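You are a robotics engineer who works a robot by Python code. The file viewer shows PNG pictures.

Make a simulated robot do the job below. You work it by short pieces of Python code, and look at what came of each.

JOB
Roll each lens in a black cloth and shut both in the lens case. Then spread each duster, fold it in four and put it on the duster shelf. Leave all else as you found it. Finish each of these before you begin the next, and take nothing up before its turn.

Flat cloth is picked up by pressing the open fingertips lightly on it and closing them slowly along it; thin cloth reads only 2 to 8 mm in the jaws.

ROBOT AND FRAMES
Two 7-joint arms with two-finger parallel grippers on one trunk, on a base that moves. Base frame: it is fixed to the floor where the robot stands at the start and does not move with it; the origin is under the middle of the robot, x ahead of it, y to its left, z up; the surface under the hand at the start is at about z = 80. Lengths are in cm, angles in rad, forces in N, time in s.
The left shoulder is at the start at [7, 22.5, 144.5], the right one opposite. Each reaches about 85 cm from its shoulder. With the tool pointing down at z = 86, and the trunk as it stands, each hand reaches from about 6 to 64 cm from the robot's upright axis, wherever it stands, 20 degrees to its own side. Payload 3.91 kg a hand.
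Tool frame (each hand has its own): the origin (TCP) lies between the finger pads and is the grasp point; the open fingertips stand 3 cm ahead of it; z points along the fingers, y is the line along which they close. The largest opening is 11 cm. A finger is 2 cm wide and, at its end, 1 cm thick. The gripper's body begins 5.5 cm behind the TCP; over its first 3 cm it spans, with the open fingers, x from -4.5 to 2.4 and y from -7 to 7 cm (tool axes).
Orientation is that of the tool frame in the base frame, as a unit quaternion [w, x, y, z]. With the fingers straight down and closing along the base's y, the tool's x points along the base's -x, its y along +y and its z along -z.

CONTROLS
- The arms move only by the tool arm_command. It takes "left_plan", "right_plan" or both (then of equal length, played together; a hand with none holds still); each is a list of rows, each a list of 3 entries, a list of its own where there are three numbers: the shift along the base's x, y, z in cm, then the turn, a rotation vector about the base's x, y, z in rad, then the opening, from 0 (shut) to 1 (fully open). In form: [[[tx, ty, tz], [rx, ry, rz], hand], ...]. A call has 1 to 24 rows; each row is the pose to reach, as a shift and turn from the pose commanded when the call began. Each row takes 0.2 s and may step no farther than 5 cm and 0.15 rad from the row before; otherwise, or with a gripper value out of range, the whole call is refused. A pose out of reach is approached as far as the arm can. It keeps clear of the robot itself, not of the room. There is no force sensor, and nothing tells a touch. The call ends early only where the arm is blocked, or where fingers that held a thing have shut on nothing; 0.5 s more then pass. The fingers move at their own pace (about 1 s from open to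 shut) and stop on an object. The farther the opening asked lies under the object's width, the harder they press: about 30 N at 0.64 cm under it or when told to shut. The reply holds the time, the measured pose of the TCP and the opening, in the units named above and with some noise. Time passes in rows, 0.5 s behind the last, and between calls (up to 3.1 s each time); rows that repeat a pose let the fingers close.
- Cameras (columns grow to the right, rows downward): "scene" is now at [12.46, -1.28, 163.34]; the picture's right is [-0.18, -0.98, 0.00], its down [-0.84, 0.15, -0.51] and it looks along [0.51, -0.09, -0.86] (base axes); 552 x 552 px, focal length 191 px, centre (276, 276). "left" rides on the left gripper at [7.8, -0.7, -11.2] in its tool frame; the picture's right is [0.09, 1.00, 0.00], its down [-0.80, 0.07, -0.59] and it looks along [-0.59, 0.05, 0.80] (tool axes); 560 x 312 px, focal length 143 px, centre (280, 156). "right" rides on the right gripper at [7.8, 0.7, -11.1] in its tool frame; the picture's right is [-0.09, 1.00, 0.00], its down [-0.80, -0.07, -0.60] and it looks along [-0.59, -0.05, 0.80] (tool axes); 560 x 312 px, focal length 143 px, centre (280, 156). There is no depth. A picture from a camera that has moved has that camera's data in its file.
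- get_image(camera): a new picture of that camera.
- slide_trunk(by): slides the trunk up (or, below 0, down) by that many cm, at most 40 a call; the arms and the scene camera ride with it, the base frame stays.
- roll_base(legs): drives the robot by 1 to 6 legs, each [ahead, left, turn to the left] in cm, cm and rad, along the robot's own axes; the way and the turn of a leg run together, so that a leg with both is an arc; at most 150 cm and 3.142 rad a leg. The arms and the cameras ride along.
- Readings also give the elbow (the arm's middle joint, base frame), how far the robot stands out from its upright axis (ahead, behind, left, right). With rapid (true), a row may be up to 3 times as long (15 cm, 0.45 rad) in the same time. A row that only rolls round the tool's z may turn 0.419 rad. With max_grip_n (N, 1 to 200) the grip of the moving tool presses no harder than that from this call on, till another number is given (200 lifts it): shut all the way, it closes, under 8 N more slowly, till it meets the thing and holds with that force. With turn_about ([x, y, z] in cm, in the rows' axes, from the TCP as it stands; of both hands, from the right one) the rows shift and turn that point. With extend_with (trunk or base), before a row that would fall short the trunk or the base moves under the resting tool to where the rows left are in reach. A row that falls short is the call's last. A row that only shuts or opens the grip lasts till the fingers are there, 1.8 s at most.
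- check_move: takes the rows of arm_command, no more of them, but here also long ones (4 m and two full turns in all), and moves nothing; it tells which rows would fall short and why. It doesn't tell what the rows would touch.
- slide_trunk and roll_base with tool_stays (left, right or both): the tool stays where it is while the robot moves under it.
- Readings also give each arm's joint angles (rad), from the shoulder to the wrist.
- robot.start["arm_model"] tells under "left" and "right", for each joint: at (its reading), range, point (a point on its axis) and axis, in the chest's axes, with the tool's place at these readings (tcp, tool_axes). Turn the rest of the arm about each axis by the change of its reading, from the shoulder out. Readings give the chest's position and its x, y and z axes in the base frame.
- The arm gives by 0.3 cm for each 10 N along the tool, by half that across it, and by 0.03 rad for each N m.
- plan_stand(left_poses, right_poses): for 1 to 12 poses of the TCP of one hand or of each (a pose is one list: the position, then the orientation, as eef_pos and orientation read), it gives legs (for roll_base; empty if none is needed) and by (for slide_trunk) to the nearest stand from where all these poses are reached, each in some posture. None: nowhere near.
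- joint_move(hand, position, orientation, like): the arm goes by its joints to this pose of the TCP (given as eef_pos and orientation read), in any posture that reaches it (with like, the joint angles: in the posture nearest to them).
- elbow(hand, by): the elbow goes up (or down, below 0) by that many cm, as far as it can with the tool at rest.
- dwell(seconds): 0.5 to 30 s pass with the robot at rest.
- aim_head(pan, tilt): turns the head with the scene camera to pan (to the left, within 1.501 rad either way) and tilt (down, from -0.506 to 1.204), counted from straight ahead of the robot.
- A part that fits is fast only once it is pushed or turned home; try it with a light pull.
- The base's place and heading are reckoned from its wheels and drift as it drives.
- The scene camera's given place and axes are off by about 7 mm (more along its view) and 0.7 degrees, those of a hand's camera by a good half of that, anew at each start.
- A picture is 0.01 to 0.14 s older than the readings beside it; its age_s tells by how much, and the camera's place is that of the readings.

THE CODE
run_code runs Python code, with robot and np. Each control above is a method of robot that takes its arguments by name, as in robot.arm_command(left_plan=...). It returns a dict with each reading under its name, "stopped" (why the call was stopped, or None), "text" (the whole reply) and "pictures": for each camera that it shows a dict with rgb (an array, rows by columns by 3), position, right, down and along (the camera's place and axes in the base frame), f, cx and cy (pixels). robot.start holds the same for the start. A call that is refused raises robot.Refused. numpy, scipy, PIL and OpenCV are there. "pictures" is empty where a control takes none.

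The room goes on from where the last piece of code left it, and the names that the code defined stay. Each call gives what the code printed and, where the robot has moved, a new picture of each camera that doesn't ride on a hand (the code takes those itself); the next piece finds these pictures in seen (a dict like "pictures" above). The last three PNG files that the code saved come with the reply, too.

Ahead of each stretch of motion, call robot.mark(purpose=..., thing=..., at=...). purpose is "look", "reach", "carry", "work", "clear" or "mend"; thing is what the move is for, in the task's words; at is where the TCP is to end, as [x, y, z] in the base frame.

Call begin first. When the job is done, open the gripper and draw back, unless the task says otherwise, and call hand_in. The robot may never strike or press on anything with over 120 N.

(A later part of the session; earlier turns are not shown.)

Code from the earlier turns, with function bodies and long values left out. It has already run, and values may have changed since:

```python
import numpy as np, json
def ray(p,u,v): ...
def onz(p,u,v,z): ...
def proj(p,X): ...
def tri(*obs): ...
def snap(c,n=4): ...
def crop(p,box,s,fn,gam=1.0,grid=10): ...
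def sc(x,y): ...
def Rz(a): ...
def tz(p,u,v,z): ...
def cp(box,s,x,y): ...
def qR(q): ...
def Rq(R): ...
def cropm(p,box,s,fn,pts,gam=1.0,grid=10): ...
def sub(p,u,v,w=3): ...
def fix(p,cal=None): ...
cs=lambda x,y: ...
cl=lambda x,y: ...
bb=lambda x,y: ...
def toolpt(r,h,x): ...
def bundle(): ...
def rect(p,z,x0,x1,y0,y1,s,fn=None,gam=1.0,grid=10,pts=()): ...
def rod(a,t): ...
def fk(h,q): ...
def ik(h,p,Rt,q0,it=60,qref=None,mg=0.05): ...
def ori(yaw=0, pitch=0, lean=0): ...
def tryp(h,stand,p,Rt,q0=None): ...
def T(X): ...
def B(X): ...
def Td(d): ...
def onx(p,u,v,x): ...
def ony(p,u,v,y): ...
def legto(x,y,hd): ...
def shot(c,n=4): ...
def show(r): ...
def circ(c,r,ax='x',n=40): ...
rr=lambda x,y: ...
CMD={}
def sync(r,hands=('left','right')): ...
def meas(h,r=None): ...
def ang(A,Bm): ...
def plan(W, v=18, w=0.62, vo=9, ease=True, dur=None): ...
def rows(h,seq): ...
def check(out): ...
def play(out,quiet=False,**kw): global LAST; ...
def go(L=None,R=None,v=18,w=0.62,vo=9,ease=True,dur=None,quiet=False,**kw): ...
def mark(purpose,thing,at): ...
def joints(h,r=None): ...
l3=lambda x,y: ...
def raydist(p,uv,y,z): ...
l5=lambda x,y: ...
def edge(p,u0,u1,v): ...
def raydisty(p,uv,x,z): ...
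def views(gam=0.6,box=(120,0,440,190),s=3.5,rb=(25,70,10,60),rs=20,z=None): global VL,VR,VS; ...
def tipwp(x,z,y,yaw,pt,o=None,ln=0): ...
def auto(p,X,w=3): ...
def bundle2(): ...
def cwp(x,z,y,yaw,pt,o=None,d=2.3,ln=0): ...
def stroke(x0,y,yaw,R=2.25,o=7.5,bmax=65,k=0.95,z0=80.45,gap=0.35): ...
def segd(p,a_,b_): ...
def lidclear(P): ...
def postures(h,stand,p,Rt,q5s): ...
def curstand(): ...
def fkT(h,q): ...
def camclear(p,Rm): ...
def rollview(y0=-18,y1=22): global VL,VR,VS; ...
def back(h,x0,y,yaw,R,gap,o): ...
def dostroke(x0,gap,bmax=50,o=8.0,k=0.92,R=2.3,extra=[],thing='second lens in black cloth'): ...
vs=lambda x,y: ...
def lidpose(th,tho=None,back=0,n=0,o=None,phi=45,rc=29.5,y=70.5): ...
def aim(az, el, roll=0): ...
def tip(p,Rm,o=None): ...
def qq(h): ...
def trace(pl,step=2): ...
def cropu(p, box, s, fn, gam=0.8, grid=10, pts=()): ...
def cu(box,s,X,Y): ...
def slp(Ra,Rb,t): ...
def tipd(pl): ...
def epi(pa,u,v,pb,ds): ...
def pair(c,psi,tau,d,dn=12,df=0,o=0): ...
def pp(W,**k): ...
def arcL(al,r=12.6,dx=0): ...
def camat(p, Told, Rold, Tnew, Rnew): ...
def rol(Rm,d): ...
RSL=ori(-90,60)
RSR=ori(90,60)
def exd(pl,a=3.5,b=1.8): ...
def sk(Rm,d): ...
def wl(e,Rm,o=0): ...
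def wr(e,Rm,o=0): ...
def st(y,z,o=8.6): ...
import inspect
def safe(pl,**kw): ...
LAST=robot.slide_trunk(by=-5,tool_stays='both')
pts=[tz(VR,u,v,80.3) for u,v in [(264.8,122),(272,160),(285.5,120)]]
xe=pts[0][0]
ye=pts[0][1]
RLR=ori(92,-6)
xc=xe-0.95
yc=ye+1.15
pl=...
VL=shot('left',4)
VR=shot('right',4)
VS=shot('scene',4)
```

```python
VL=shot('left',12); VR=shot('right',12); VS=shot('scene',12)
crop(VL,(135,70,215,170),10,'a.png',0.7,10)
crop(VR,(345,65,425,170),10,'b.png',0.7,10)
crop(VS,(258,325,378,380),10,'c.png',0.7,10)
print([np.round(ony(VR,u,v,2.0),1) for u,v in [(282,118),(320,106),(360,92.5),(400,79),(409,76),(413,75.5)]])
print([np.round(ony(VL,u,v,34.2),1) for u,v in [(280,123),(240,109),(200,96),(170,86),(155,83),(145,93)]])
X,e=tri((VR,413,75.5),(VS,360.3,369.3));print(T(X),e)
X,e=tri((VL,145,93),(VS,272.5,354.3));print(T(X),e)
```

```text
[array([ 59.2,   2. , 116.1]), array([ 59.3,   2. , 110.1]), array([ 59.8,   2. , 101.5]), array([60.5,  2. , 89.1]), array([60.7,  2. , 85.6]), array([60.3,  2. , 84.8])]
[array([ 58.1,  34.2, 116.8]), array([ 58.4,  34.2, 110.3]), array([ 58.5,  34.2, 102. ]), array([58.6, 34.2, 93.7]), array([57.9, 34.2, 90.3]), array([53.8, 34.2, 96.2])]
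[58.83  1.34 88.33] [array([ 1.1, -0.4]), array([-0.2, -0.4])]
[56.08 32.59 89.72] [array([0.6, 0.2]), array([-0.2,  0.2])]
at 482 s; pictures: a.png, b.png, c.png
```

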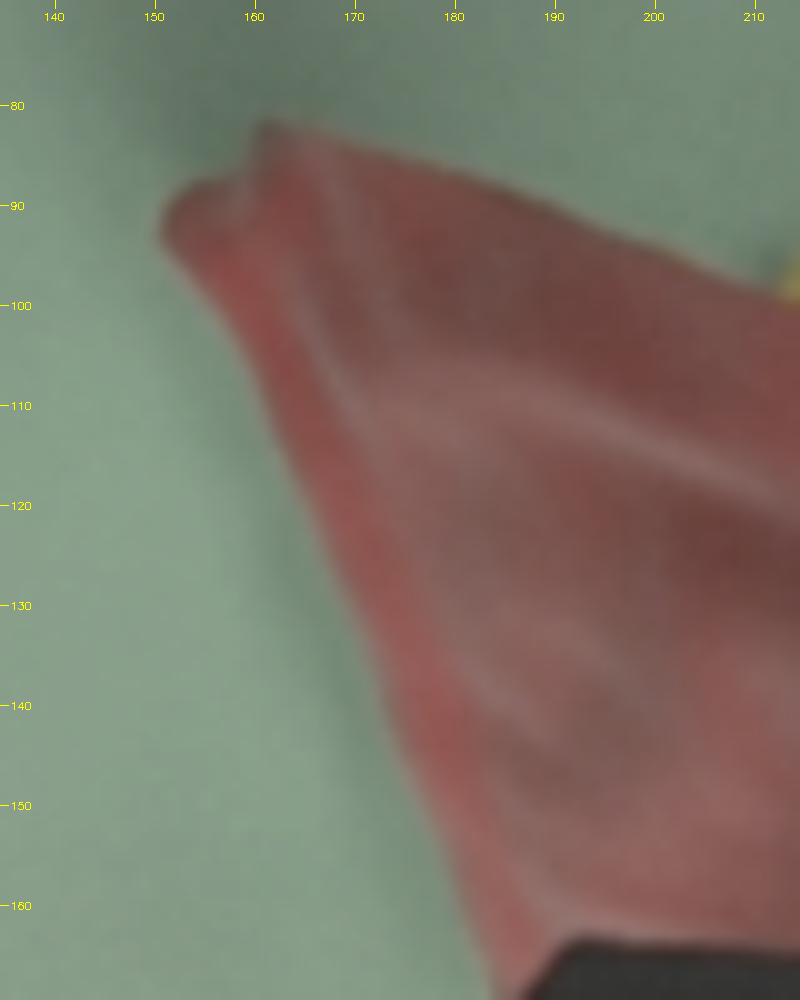

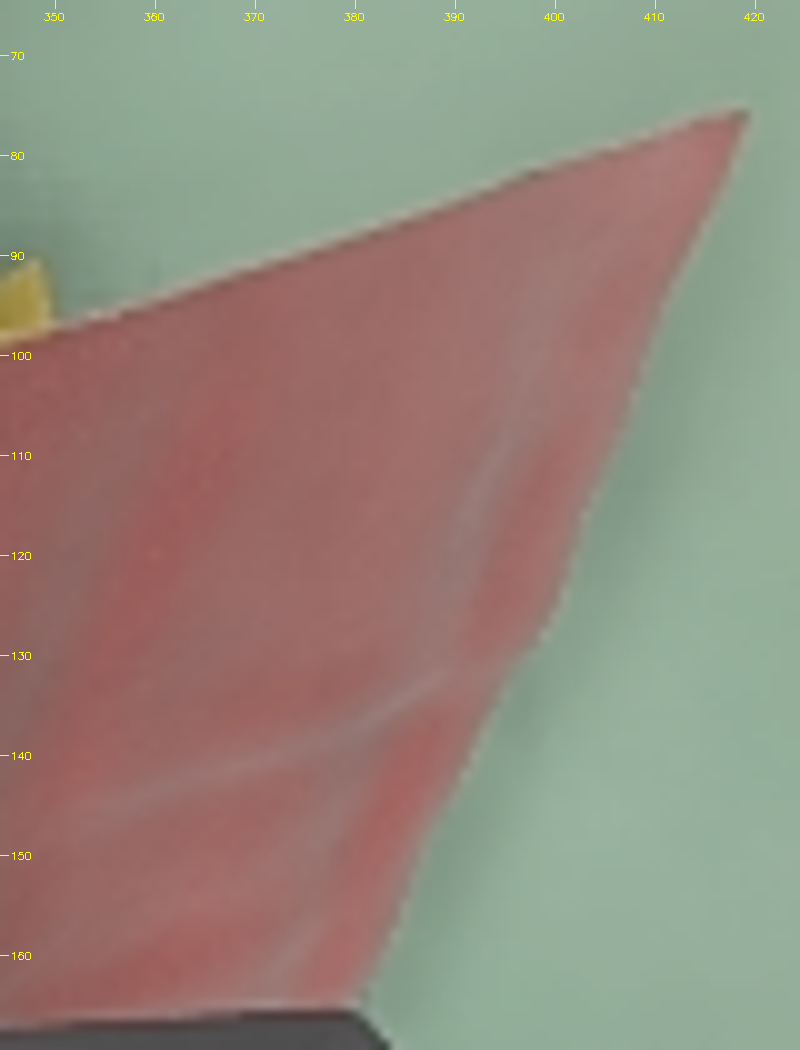

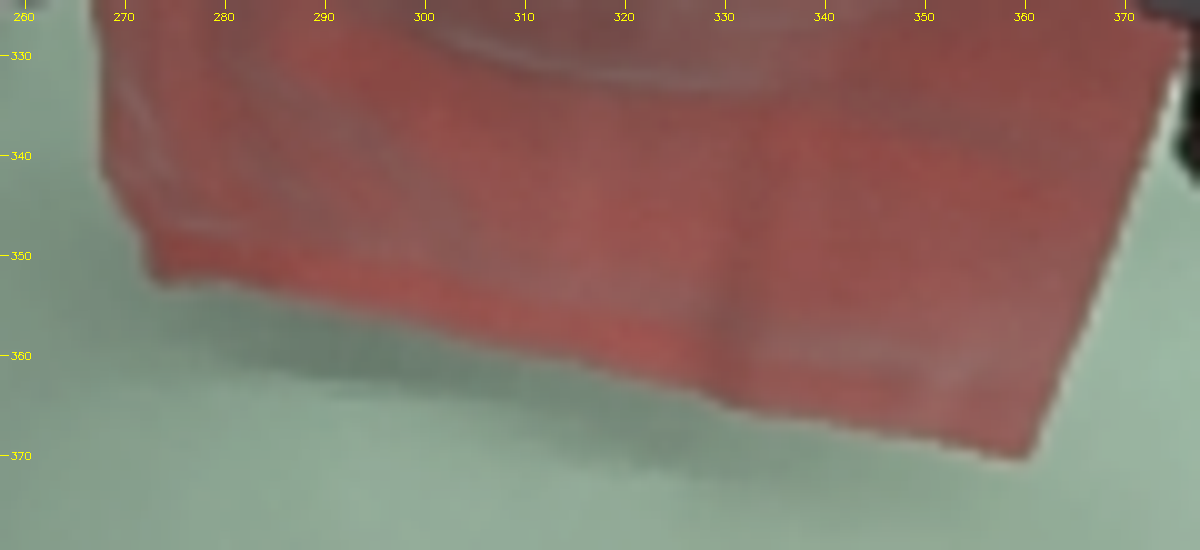

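```python
yl,yr=33.3,2.7
def both(x,z,p,o=0,yl_=None,yr_=None):
    return tip((x,yl if yl_ is None else yl_,z),ori(-90,p),o),tip((x,yr if yr_ is None else yr_,z),ori(90,p),o)
for p1 in (15,25,35,45):
    W=[both(46,115,(60+p1)/2),both(35.5,112.5,p1),both(37,109.5,p1),both(45,101.5,25),both(54,93,25),both(50,91.5,32),both(45.5,87.5,38),both(42.5,81.5,42)]
    print(p1,check(pp(W,v=14)))
for zs in (130,135,140,144):
  for p1 in (15,30,45):
    w=both(35.5,112.5,p1)
    print(zs,p1,[ (np.round(r[0],2),round(r[1],2)) for r in [tryp(h,(0.31,17.23,-0.009,zs),w[i][0],w[i][1],qq(h)) for i,h in enumerate(('left','right'))]])
```

```text
15 left hand would fall short: row 7 (row 7: joint 4, 5 at its end (1 is at the shoulder); short by 1.9 cm and 0.07 rad; another posture of the arm reaches the last pose; with extend_with the robot looks for a place from which the rows are in reach)
25 left hand would fall short: row 6, 7, 8, 9 (row 6: joint 4, 5 at its end (1 is at the shoulder); short by 1.5 cm and 0.035 rad; another posture of the arm reaches the last pose; with extend_with the robot looks for a place from which the rows are in reach)
right hand would fall short: row 7, 8, 9 (row 7: joint 4, 5 at its end (1 is at the shoulder); short by 6.0 cm and 0.157 rad; another posture of the arm reaches the last pose; with extend_with the robot looks for a place from which the rows are in reach)
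35 left hand would fall short: row 5, 6, 7, 8, 9, 10 (row 5: joint 4, 5 at its end (1 is at the shoulder); short by 0.4 cm and 0.0 rad; another posture of the arm reaches the last pose; with extend_with the robot looks for a place from which the rows are in reach)
right hand would fall short: row 6, 7, 8, 9, 10 (row 6: joint 4, 5 at its end (1 is at the shoulder); short by 2.6 cm and 0.052 rad; another posture of the arm reaches the last pose; with extend_with the robot looks for a place from which the rows are in reach)
45 left hand would fall short: row 5, 6, 7, 8, 9, 10, 11 (row 5: joint 4, 5 at its end (1 is at the shoulder); short by 1.6 cm and 0.017 rad; another posture of the arm reaches the last pose; with extend_with the robot looks for a place from which the rows are in reach)
right hand would fall short: row 5, 6, 7, 8, 9, 10, 11 (row 5: joint 4, 5 at its end (1 is at the shoulder); short by 0.7 cm and 0.0 rad; another posture of the arm reaches the last pose; with extend_with the robot looks for a place from which the rows are in reach)
130 15 [(array([ 2.27,  0.89, -1.78,  2.46, -1.42,  0.28,  1.59]), np.float64(1.07)), (array([ 2.24,  0.8 , -1.76,  2.46, -1.42,  0.27,  1.65]), np.float64(0.1))]
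130 30 [(array([ 2.29,  0.85, -1.78,  2.46, -1.42,  0.08,  1.74]), np.float64(5.78)), (array([ 2.26,  0.74, -1.75,  2.46, -1.42,  0.07,  1.81]), np.float64(4.84))]
130 45 [(array([ 2.39,  0.67, -1.93,  2.46, -1.42, -0.19,  2.  ]), np.float64(10.42)), (array([ 2.38,  0.52, -1.89,  2.46, -1.42, -0.17,  2.12]), np.float64(9.13))]
135 15 [(array([ 2.08,  0.88, -1.82,  2.46, -1.42,  0.07,  1.6 ]), np.float64(1.12)), (array([ 2.05,  0.79, -1.78,  2.46, -1.42,  0.06,  1.66]), np.float64(0.32))]
135 30 [(array([ 2.11,  0.8 , -1.88,  2.46, -1.42, -0.18,  1.78]), np.float64(5.77)), (array([ 2.1 ,  0.69, -1.85,  2.46, -1.42, -0.18,  1.86]), np.float64(4.79))]
135 45 [(array([ 2.23,  0.5 , -2.1 ,  2.46, -1.42, -0.49,  2.18]), np.float64(9.85)), (array([ 2.24,  0.32, -2.07,  2.46, -1.42, -0.45,  2.31]), np.float64(8.42))]
140 15 [(array([ 1.86,  0.88, -1.82,  2.46, -1.42, -0.16,  1.59]), np.float64(0.41)), (array([ 1.9 ,  0.78, -1.85,  2.45, -1.38, -0.15,  1.64]), np.float64(0.0))]
140 30 [(array([ 1.89,  0.78, -1.95,  2.46, -1.42, -0.47,  1.79]), np.float64(4.59)), (array([ 1.91,  0.65, -1.94,  2.46, -1.42, -0.46,  1.88]), np.float64(3.61))]
140 45 [(array([ 2.09,  0.18, -2.33,  2.46, -1.42, -0.77,  2.51]), np.float64(7.14)), (array([ 2.1 ,  0.04, -2.28,  2.46, -1.42, -0.71,  2.59]), np.float64(5.86))]
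144 15 [(array([ 1.85,  0.84, -2.  ,  2.44, -1.29, -0.3 ,  1.56]), np.float64(0.0)), (array([ 1.78,  0.77, -1.91,  2.4 , -1.34, -0.3 ,  1.6 ]), np.float64(0.0))]
144 30 [(array([ 1.69,  0.79, -1.96,  2.46, -1.42, -0.7 ,  1.75]), np.float64(2.68)), (array([ 1.73,  0.66, -1.99,  2.46, -1.42, -0.67,  1.85]), np.float64(1.76))]
144 45 [(array([ 1.98, -0.14, -2.51,  2.46, -1.42, -0.9 ,  2.81]), np.float64(3.81)), (array([ 1.99, -0.17, -2.44,  2.46, -1.42, -0.85,  2.79]), np.float64(2.87))]
at 482 s; pictures: scene
```

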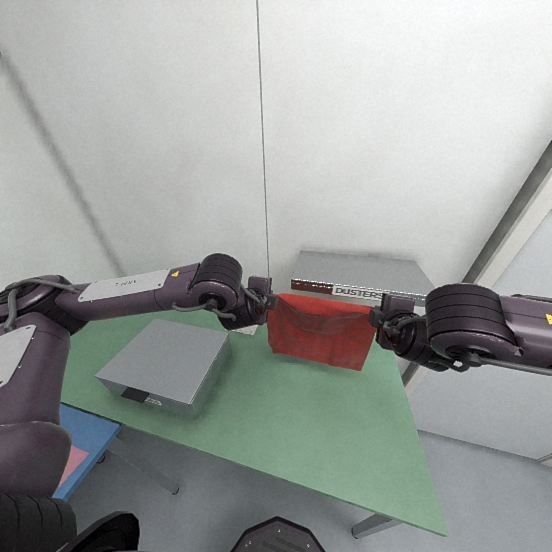

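```python
for bx in (-7.7,-9.7):
  for (x,z,p1) in [(36,112.5,25),(36,112.5,35),(37,109.5,35),(54,93,30),(42.5,81.5,42)]:
    w=both(x,z,p1)
    print(bx,x,z,p1,[ (np.round(r[0],2).tolist(),float(round(r[1],2))) for r in [tryp(h,(bx,17.23,-0.009,130),w[i][0],w[i][1],qq(h)) for i,h in enumerate(('left','right'))]])
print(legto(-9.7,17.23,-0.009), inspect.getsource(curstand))
```

```text
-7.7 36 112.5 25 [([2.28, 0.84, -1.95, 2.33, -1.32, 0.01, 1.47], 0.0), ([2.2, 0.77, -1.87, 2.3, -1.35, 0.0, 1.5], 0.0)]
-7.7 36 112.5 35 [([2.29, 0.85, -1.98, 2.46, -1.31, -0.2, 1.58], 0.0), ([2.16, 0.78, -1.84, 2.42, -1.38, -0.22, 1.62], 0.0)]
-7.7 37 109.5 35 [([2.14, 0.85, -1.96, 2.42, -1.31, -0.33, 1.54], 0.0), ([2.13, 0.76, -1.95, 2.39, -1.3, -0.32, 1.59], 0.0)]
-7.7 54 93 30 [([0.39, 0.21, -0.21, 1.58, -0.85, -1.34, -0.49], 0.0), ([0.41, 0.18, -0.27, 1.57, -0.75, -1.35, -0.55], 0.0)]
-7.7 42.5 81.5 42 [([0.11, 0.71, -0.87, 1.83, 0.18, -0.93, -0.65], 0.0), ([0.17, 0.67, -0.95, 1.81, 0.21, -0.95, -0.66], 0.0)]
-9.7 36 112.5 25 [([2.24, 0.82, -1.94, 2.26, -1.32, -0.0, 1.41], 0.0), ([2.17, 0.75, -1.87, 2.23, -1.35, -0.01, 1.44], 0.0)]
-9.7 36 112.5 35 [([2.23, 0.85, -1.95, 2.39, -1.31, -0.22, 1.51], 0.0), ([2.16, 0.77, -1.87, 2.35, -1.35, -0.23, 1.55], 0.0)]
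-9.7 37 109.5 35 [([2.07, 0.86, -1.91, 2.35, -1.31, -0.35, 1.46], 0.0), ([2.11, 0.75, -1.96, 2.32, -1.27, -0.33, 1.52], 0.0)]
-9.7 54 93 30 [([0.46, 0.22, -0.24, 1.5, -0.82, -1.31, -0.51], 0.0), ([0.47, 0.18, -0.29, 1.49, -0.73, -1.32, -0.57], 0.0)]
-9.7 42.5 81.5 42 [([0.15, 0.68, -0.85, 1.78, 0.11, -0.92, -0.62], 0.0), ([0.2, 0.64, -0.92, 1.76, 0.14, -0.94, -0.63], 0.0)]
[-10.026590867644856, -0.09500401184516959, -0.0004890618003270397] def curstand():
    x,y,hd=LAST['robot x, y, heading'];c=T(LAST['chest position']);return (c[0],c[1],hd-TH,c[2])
at 482 s; pictures: none, as the robot has not moved
```

```python
mark('work','red duster, first fold: bring it over the near table',[34,33.3,116])
LAST=robot.roll_base(legs=[[-8,0,0]]);print(LAST['stopped'],curstand())
sync(LAST);CMD['left'][2]=0;CMD['right'][2]=0
for h in CMD: print(h,CMD[h][0]+3*CMD[h][1][:,2])
W=[both(43,115.5,42),both(36,113.5,24),both(37,109.8,25),both(45,101.5,27),both(54,93,30),both(50,91.5,34),both(45.5,87.5,38),both(42.5,81.5,42)]
print(check(pp(W,v=12)))
ok=safe(pp(W[:2],v=10,w=0.45))
VL=shot('left',2); VR=shot('right',2); VS=shot('scene',2)
crop(VL,(100,0,420,200),3.6,'a.png',0.7,20)
crop(VR,(140,0,460,200),3.6,'b.png',0.7,20)
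crop(VS,(200,270,420,450),5,'c.png',0.7,20)
```

```text
None (np.float64(-7.05523433665117), np.float64(17.19192160449024), np.float64(-0.007510938199672967), np.float64(129.89))
left [ 49.75  33.15 117.55]
right [ 49.87   3.23 117.47]
every row is in reach
left [ 34.92  33.29 116.2 ] err [ 0.14 -0.01 -0.04] aerr 0.005 w 0.26 q [ 2.24  0.86 -1.84  2.35 -1.4   0.05  1.48] elb [ 16.73  61.02 142.6 ]
right [ 34.95   2.73 116.17] err [ 0.17  0.03 -0.07] aerr 0.002 w 0.19 q [ 2.37  0.75 -1.98  2.33 -1.28  0.1   1.54] elb [ 16.45 -24.42 146.  ]
t 486.7 chest 129.9 rows 10
at 487 s; pictures: scene, a.png, b.png, c.png
```

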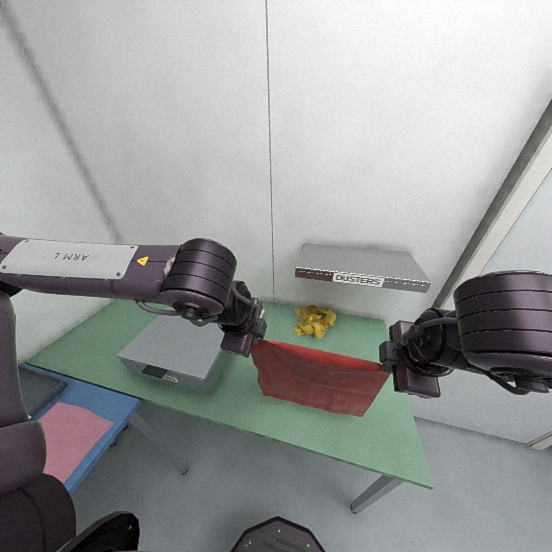

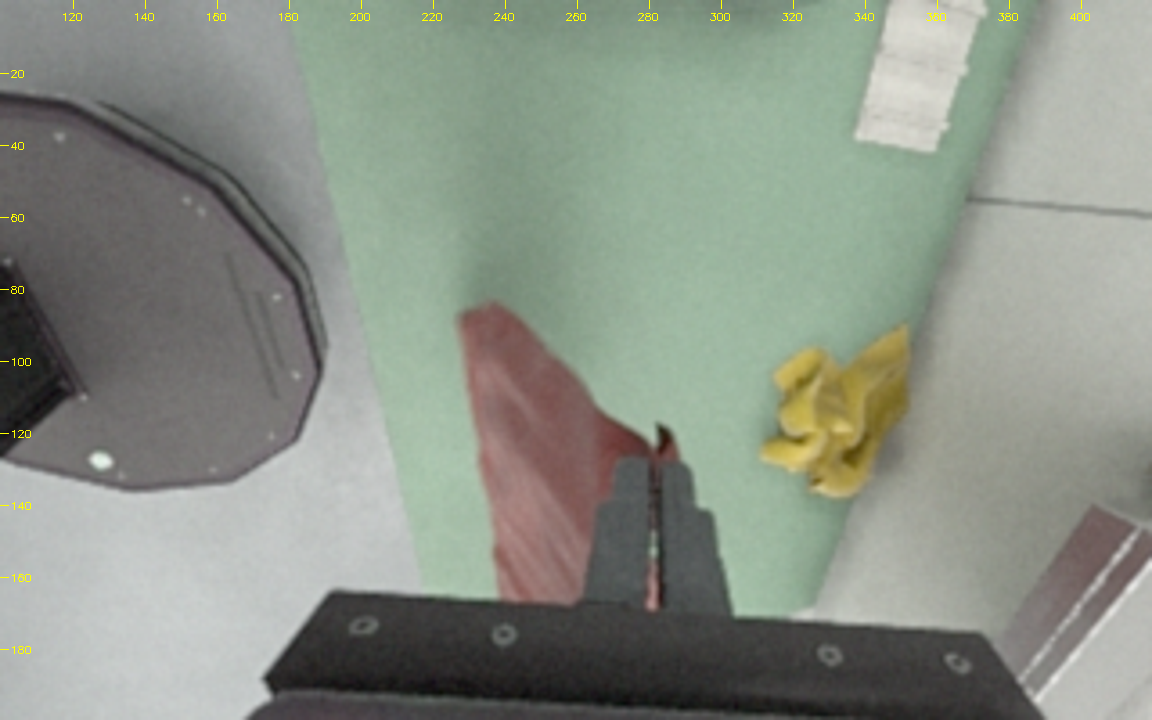

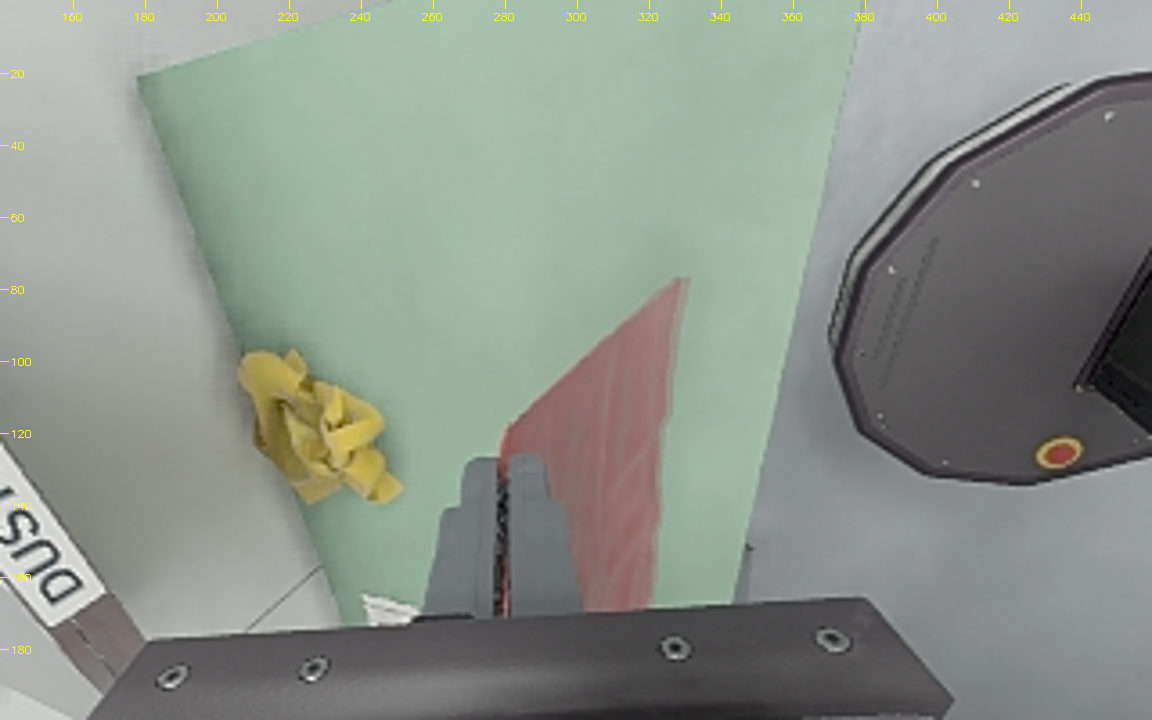

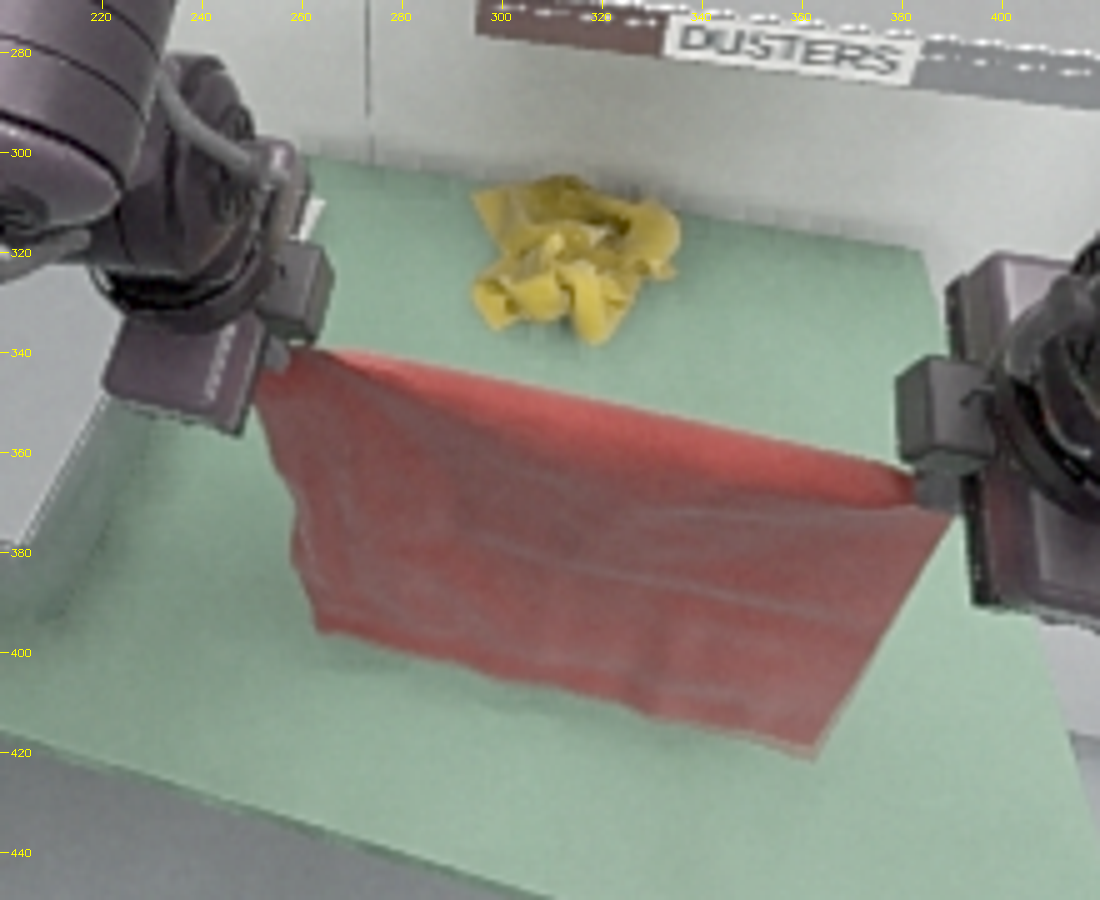

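```python
mark('work','red duster, first fold: lay the lower half',[52,33.3,96])
ok=safe(pp([both(37.2,109.8,25),both(45.3,101.5,27),both(53.5,93.5,30)],v=[5,10,10]))
VL=shot('left',6); VR=shot('right',6); VS=shot('scene',6)
crop(VL,(100,20,420,200),3.6,'a.png',0.7,20)
crop(VR,(140,20,460,200),3.6,'b.png',0.7,20)
rect(VS,80.2,28,68,-6,42,22,'c.png',0.8,5)
```

```text
left [52.11 33.23 95.99] err [ 0.11 -0.07 -0.11] aerr 0.004 w 0.26 q [ 1.74  0.59 -2.15  1.67 -0.81 -0.36  1.02] elb [ 25.48  54.85 133.2 ]
right [52.15  2.69 96.01] err [ 0.15 -0.01 -0.09] aerr 0.002 w 0.19 q [ 1.76  0.52 -2.19  1.65 -0.8  -0.34  1.09] elb [ 26.21 -18.84 134.  ]
t 491.3 chest 129.97 rows 18
at 491 s; pictures: scene, a.png, b.png, c.png
```

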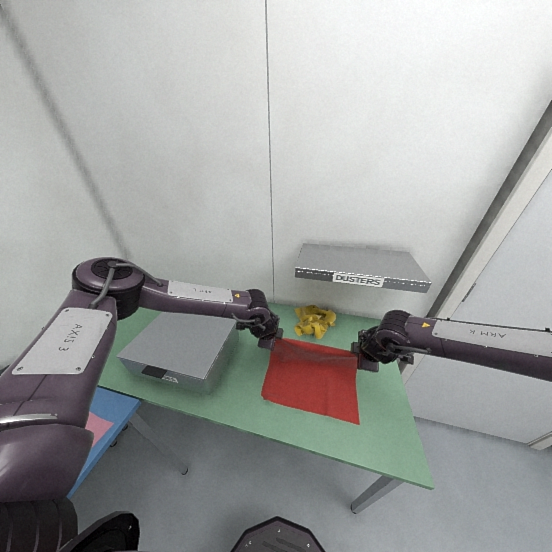

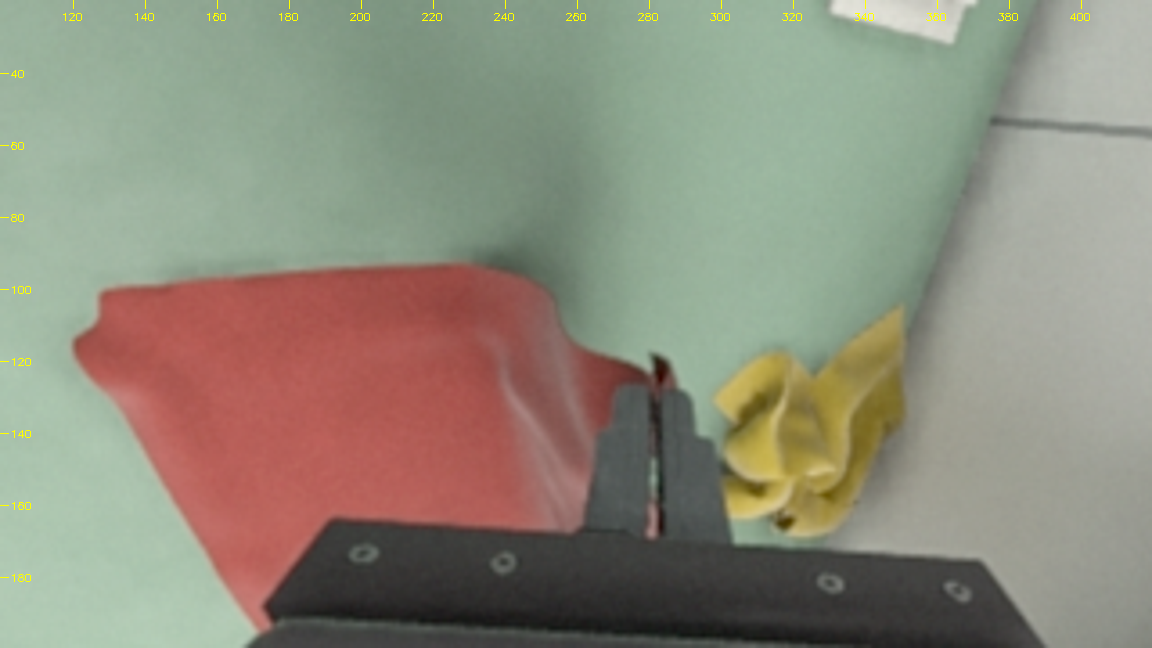

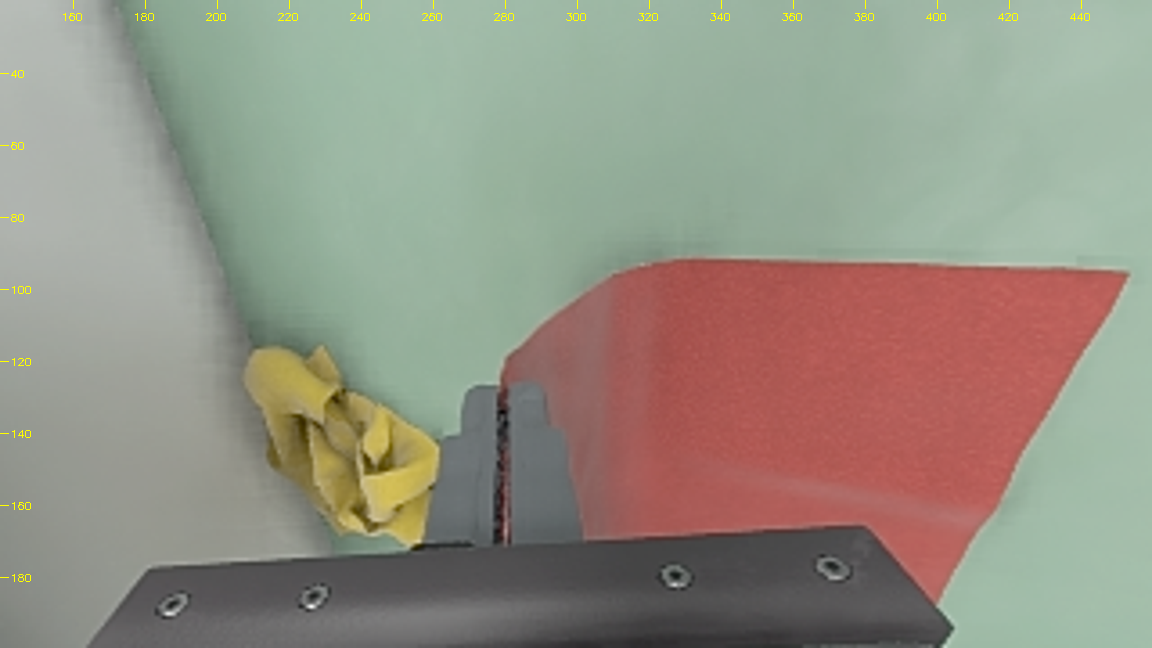

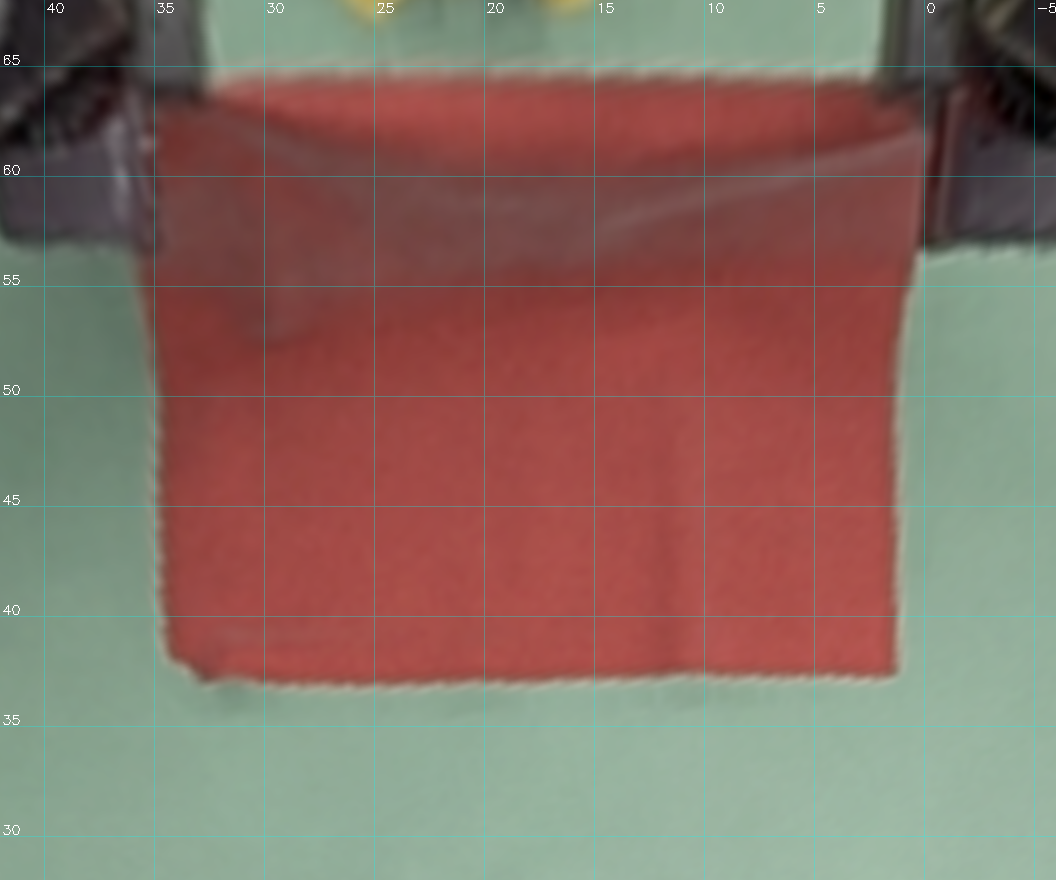

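```python
c=tz(VR,453.5,95.3,80.1);print(c,tz(VR,340,91.5,80.1),tz(VR,417,160,80.1),tz(VR,400,186,80.1))
P=np.array([ony(VR,u,v,c[1]-0.05) for u,v in [(453.5,95.3),(400,93.3),(345,91.5),(330,91.5),(320,93),(310,96.5),(297,105),(288,112),(281,119)]]);print(np.round(P,1),np.linalg.norm(np.diff(P,axis=0),axis=1).sum())
print(tz(VL,128,101,80.1),tz(VL,120.5,116,80.1),tz(VL,140,140,80.1),tz(VL,170,193,80.1),tz(VL,215,93.5,80.1))
```

```text
[37.63  1.15 80.1 ] [50.3   1.15 80.1 ] [37.37 10.74 80.1 ] [37.5 16.8 80.1]
[[37.7  1.1 80.3]
 [42.7  1.1 80.2]
 [49.6  1.1 80.2]
 [51.7  1.1 80.5]
 [53.   1.1 81.6]
 [53.8  1.1 83.8]
 [54.   1.1 88. ]
 [54.   1.1 90.7]
 [53.7  1.1 92.8]] 27.077266304561974
[38.26 34.32 80.1 ] [36.78 32.49 80.1 ] [37.34 28.73 80.1 ] [37.33 16.55 80.1 ] [48.85 34.84 80.1 ]
at 491 s; pictures: none, as the robot has not moved
```

```python
mark('work','red duster, first fold: bring the held edge over',[41.4,33.3,83.6])
ok=safe(pp([both(49.3,90.8,34),both(45.2,86,38),both(43.5,81.5,42)],v=[9,9,7]))
VL=shot('left',6); VR=shot('right',6); VS=shot('scene',6)
crop(VL,(140,60,400,200),4.5,'a.png',0.7,20)
crop(VR,(160,60,420,200),4.5,'b.png',0.7,20)
rect(VS,80.4,28,62,-6,42,22,'c.png',0.8,5)
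```

```text
left [41.57 33.29 83.7 ] err [ 0.07 -0.01 -0.03] aerr 0.005 w 0.26 q [ 1.31  0.74 -2.22  1.84 -0.16 -0.94  0.6 ] elb [ 22.08  58.56 122.7 ]
right [41.62  2.73 83.65] err [ 0.13  0.03 -0.08] aerr 0.002 w 0.19 q [ 1.33  0.66 -2.23  1.82 -0.22 -0.95  0.69] elb [ 23.16 -22.7  122.8 ]
t 494.5 chest 129.83 rows 13
at 494 s; pictures: scene, a.png, b.png, c.png
```

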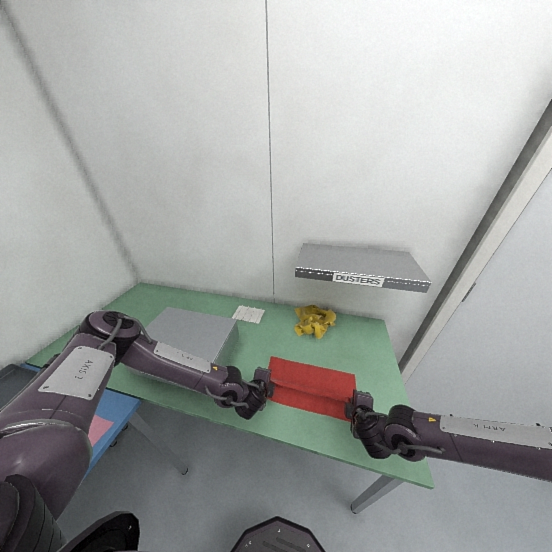

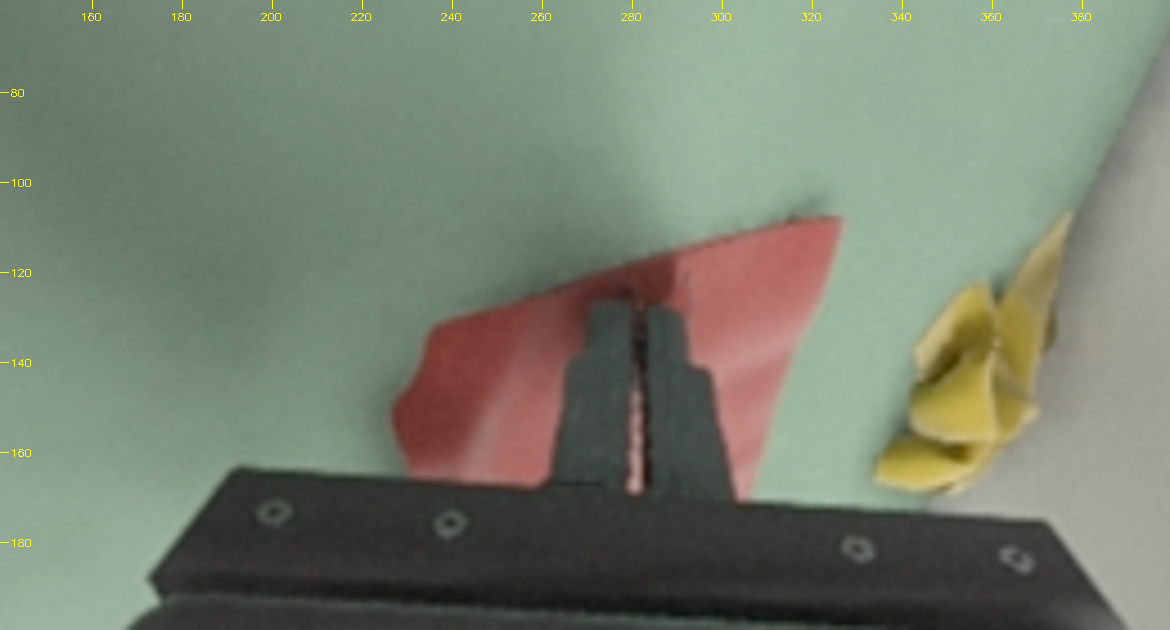

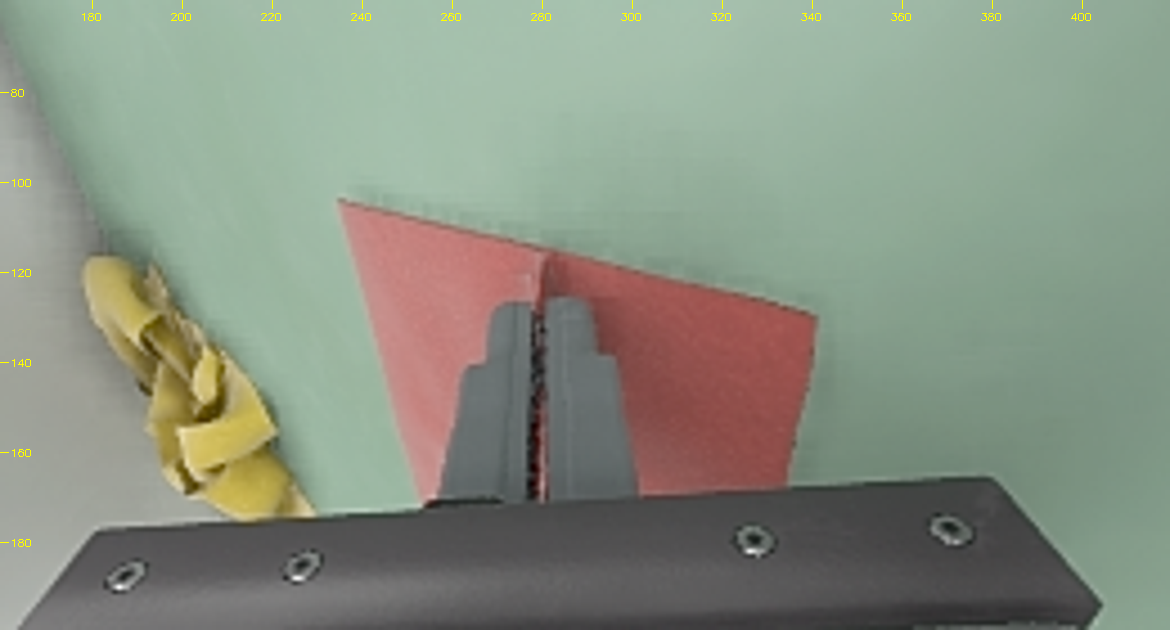

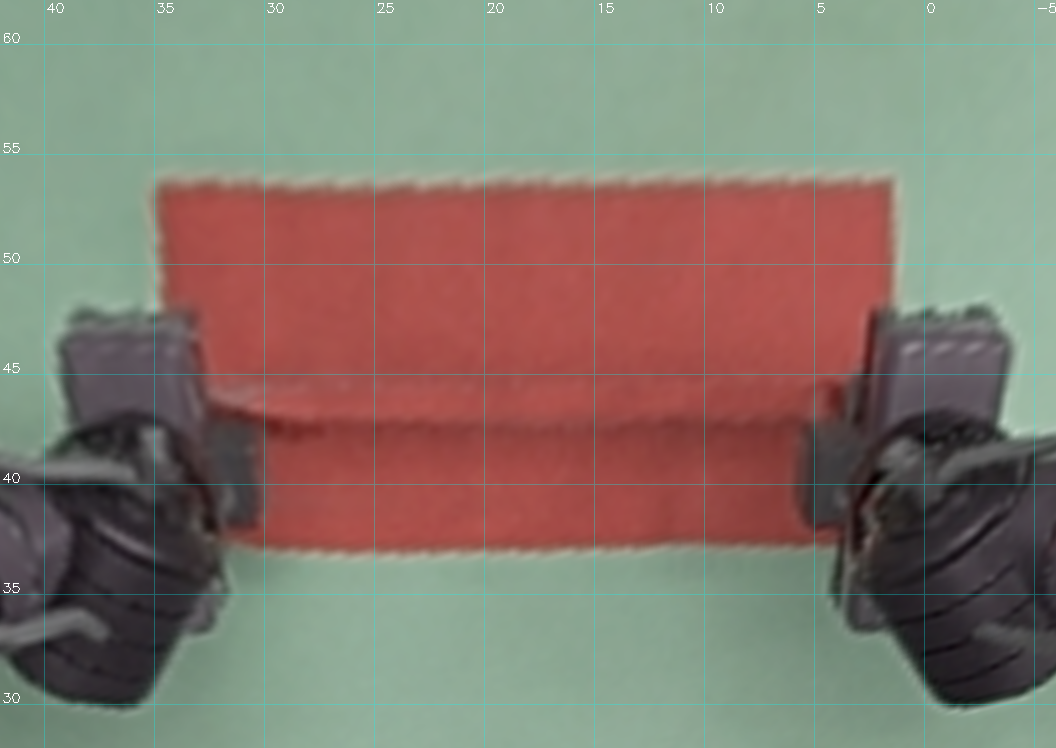

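```python
VL=shot('left',16); VR=shot('right',16); VS=shot('scene',16)
print([np.round(tz(VR,u,v,80.2),1) for u,v in [(235,104),(341.5,130),(335,167),(253,170),(281,116)]])
print([np.round(tz(VL,u,v,80.2),1) for u,v in [(327,107.5),(237,132),(226.5,151),(291,116)]])
crop(VL,(255,100,320,145),16,'a.png',0.6,10)
crop(VR,(250,100,315,145),16,'b.png',0.6,10)
crop(VS,(262,352,362,422),11,'c.png',0.7,10)
print(tz(VS,312,396.5,81.8),tz(VS,312,396.5,80.3))
```

```text
[array([53.7,  1.1, 80.2]), array([37.5,  1. , 80.2]), array([37.5,  5.2, 80.2]), array([53.6, 14.3, 80.2]), array([44.4,  1.1, 80.2])]
[array([54.6, 34.6, 80.2]), array([38.6, 34.5, 80.2]), array([37.3, 32.7, 80.2]), array([46.2, 34.7, 80.2])]
[41.18 16.7  81.8 ] [41.9  16.64 80.3 ]
at 494 s; pictures: a.png, b.png, c.png
```

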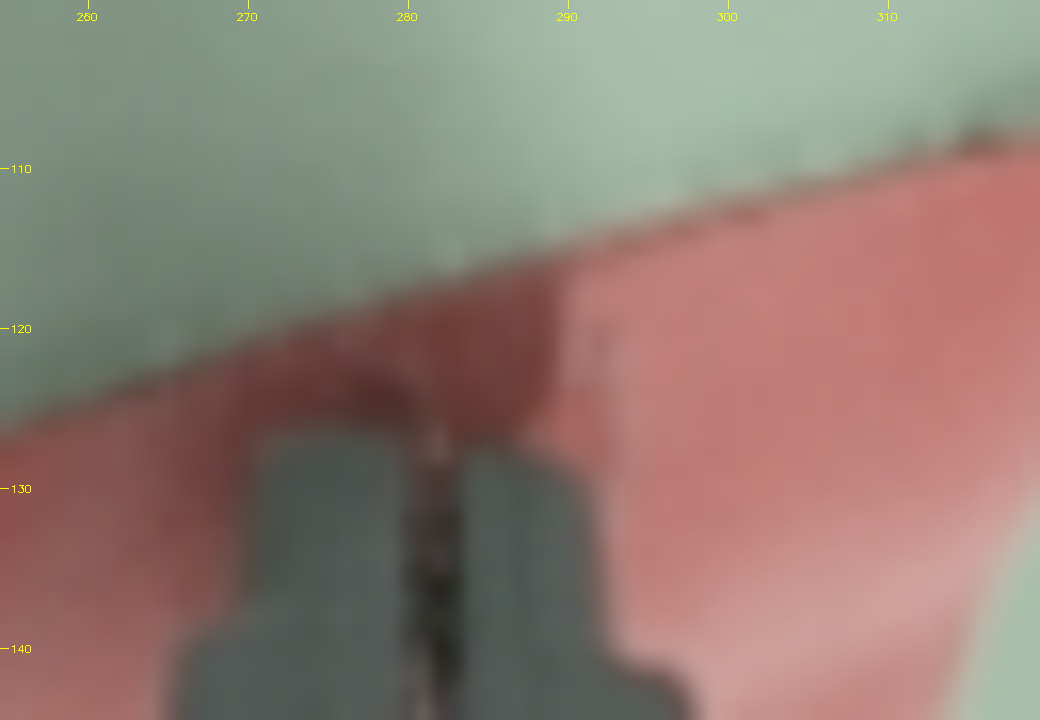

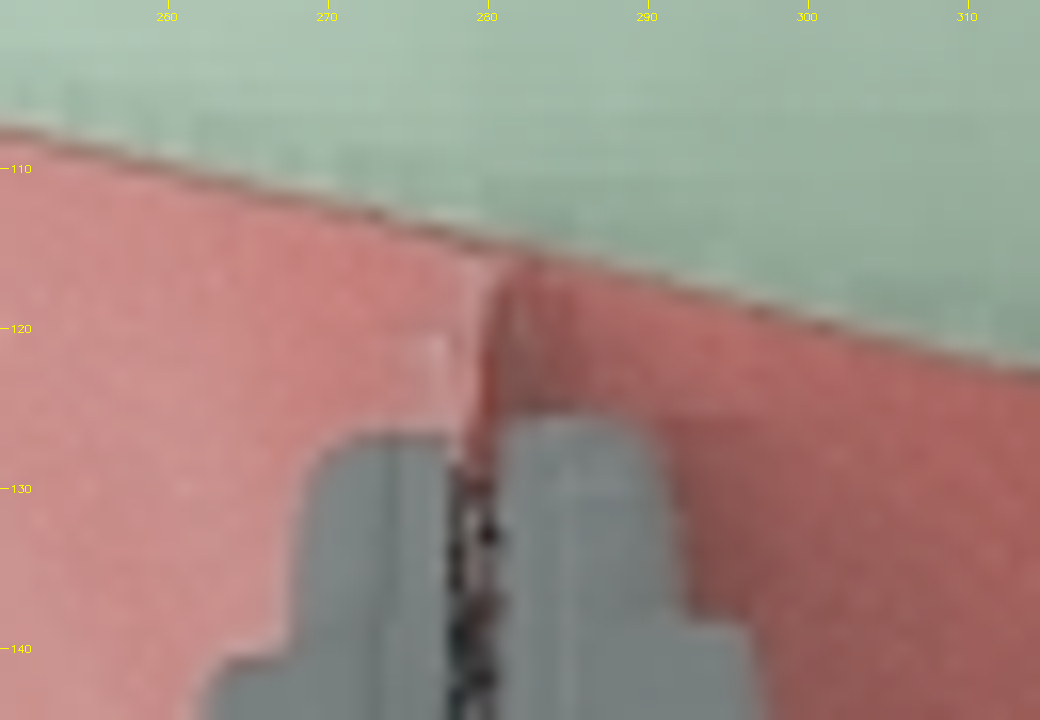

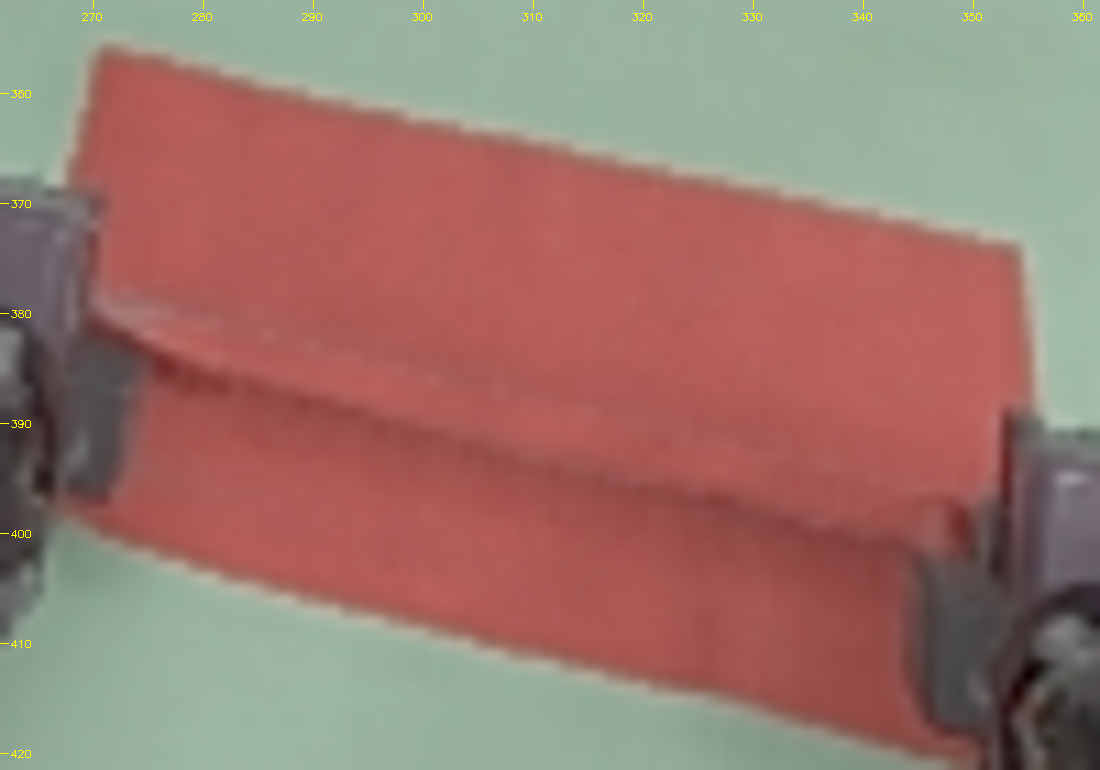

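```python
mark('work','red duster, first fold: let the edge down',[41,33.3,84.3])
ok=safe(pp([both(43.0,81.5,32,0.8),both(41.8,81.5,18,2.8)],dur=[0.6,0.8],ease=False))
VL=shot('left',8); VR=shot('right',8); VS=shot('scene',8)
crop(VL,(200,85,360,175),7,'a.png',0.7,10)
crop(VR,(200,85,360,175),7,'b.png',0.7,10)
rect(VS,80.4,28,62,-6,42,22,'c.png',0.8,5)
```

```text
left [41.06 33.22 84.36] err [ 0.19 -0.08  0.01] aerr 0.002 w 2.78 q [ 1.29  0.71 -1.89  1.72 -0.9  -0.54  0.9 ] elb [ 22.86  57.6  122.7 ]
right [41.02  2.67 84.29] err [ 0.15 -0.03 -0.06] aerr 0.004 w 2.82 q [ 1.3   0.65 -1.9   1.7  -0.91 -0.54  0.95] elb [ 23.62 -22.04 122.6 ]
t 496.3 chest 129.83 rows 7
at 496 s; pictures: scene, a.png, b.png, c.png
```

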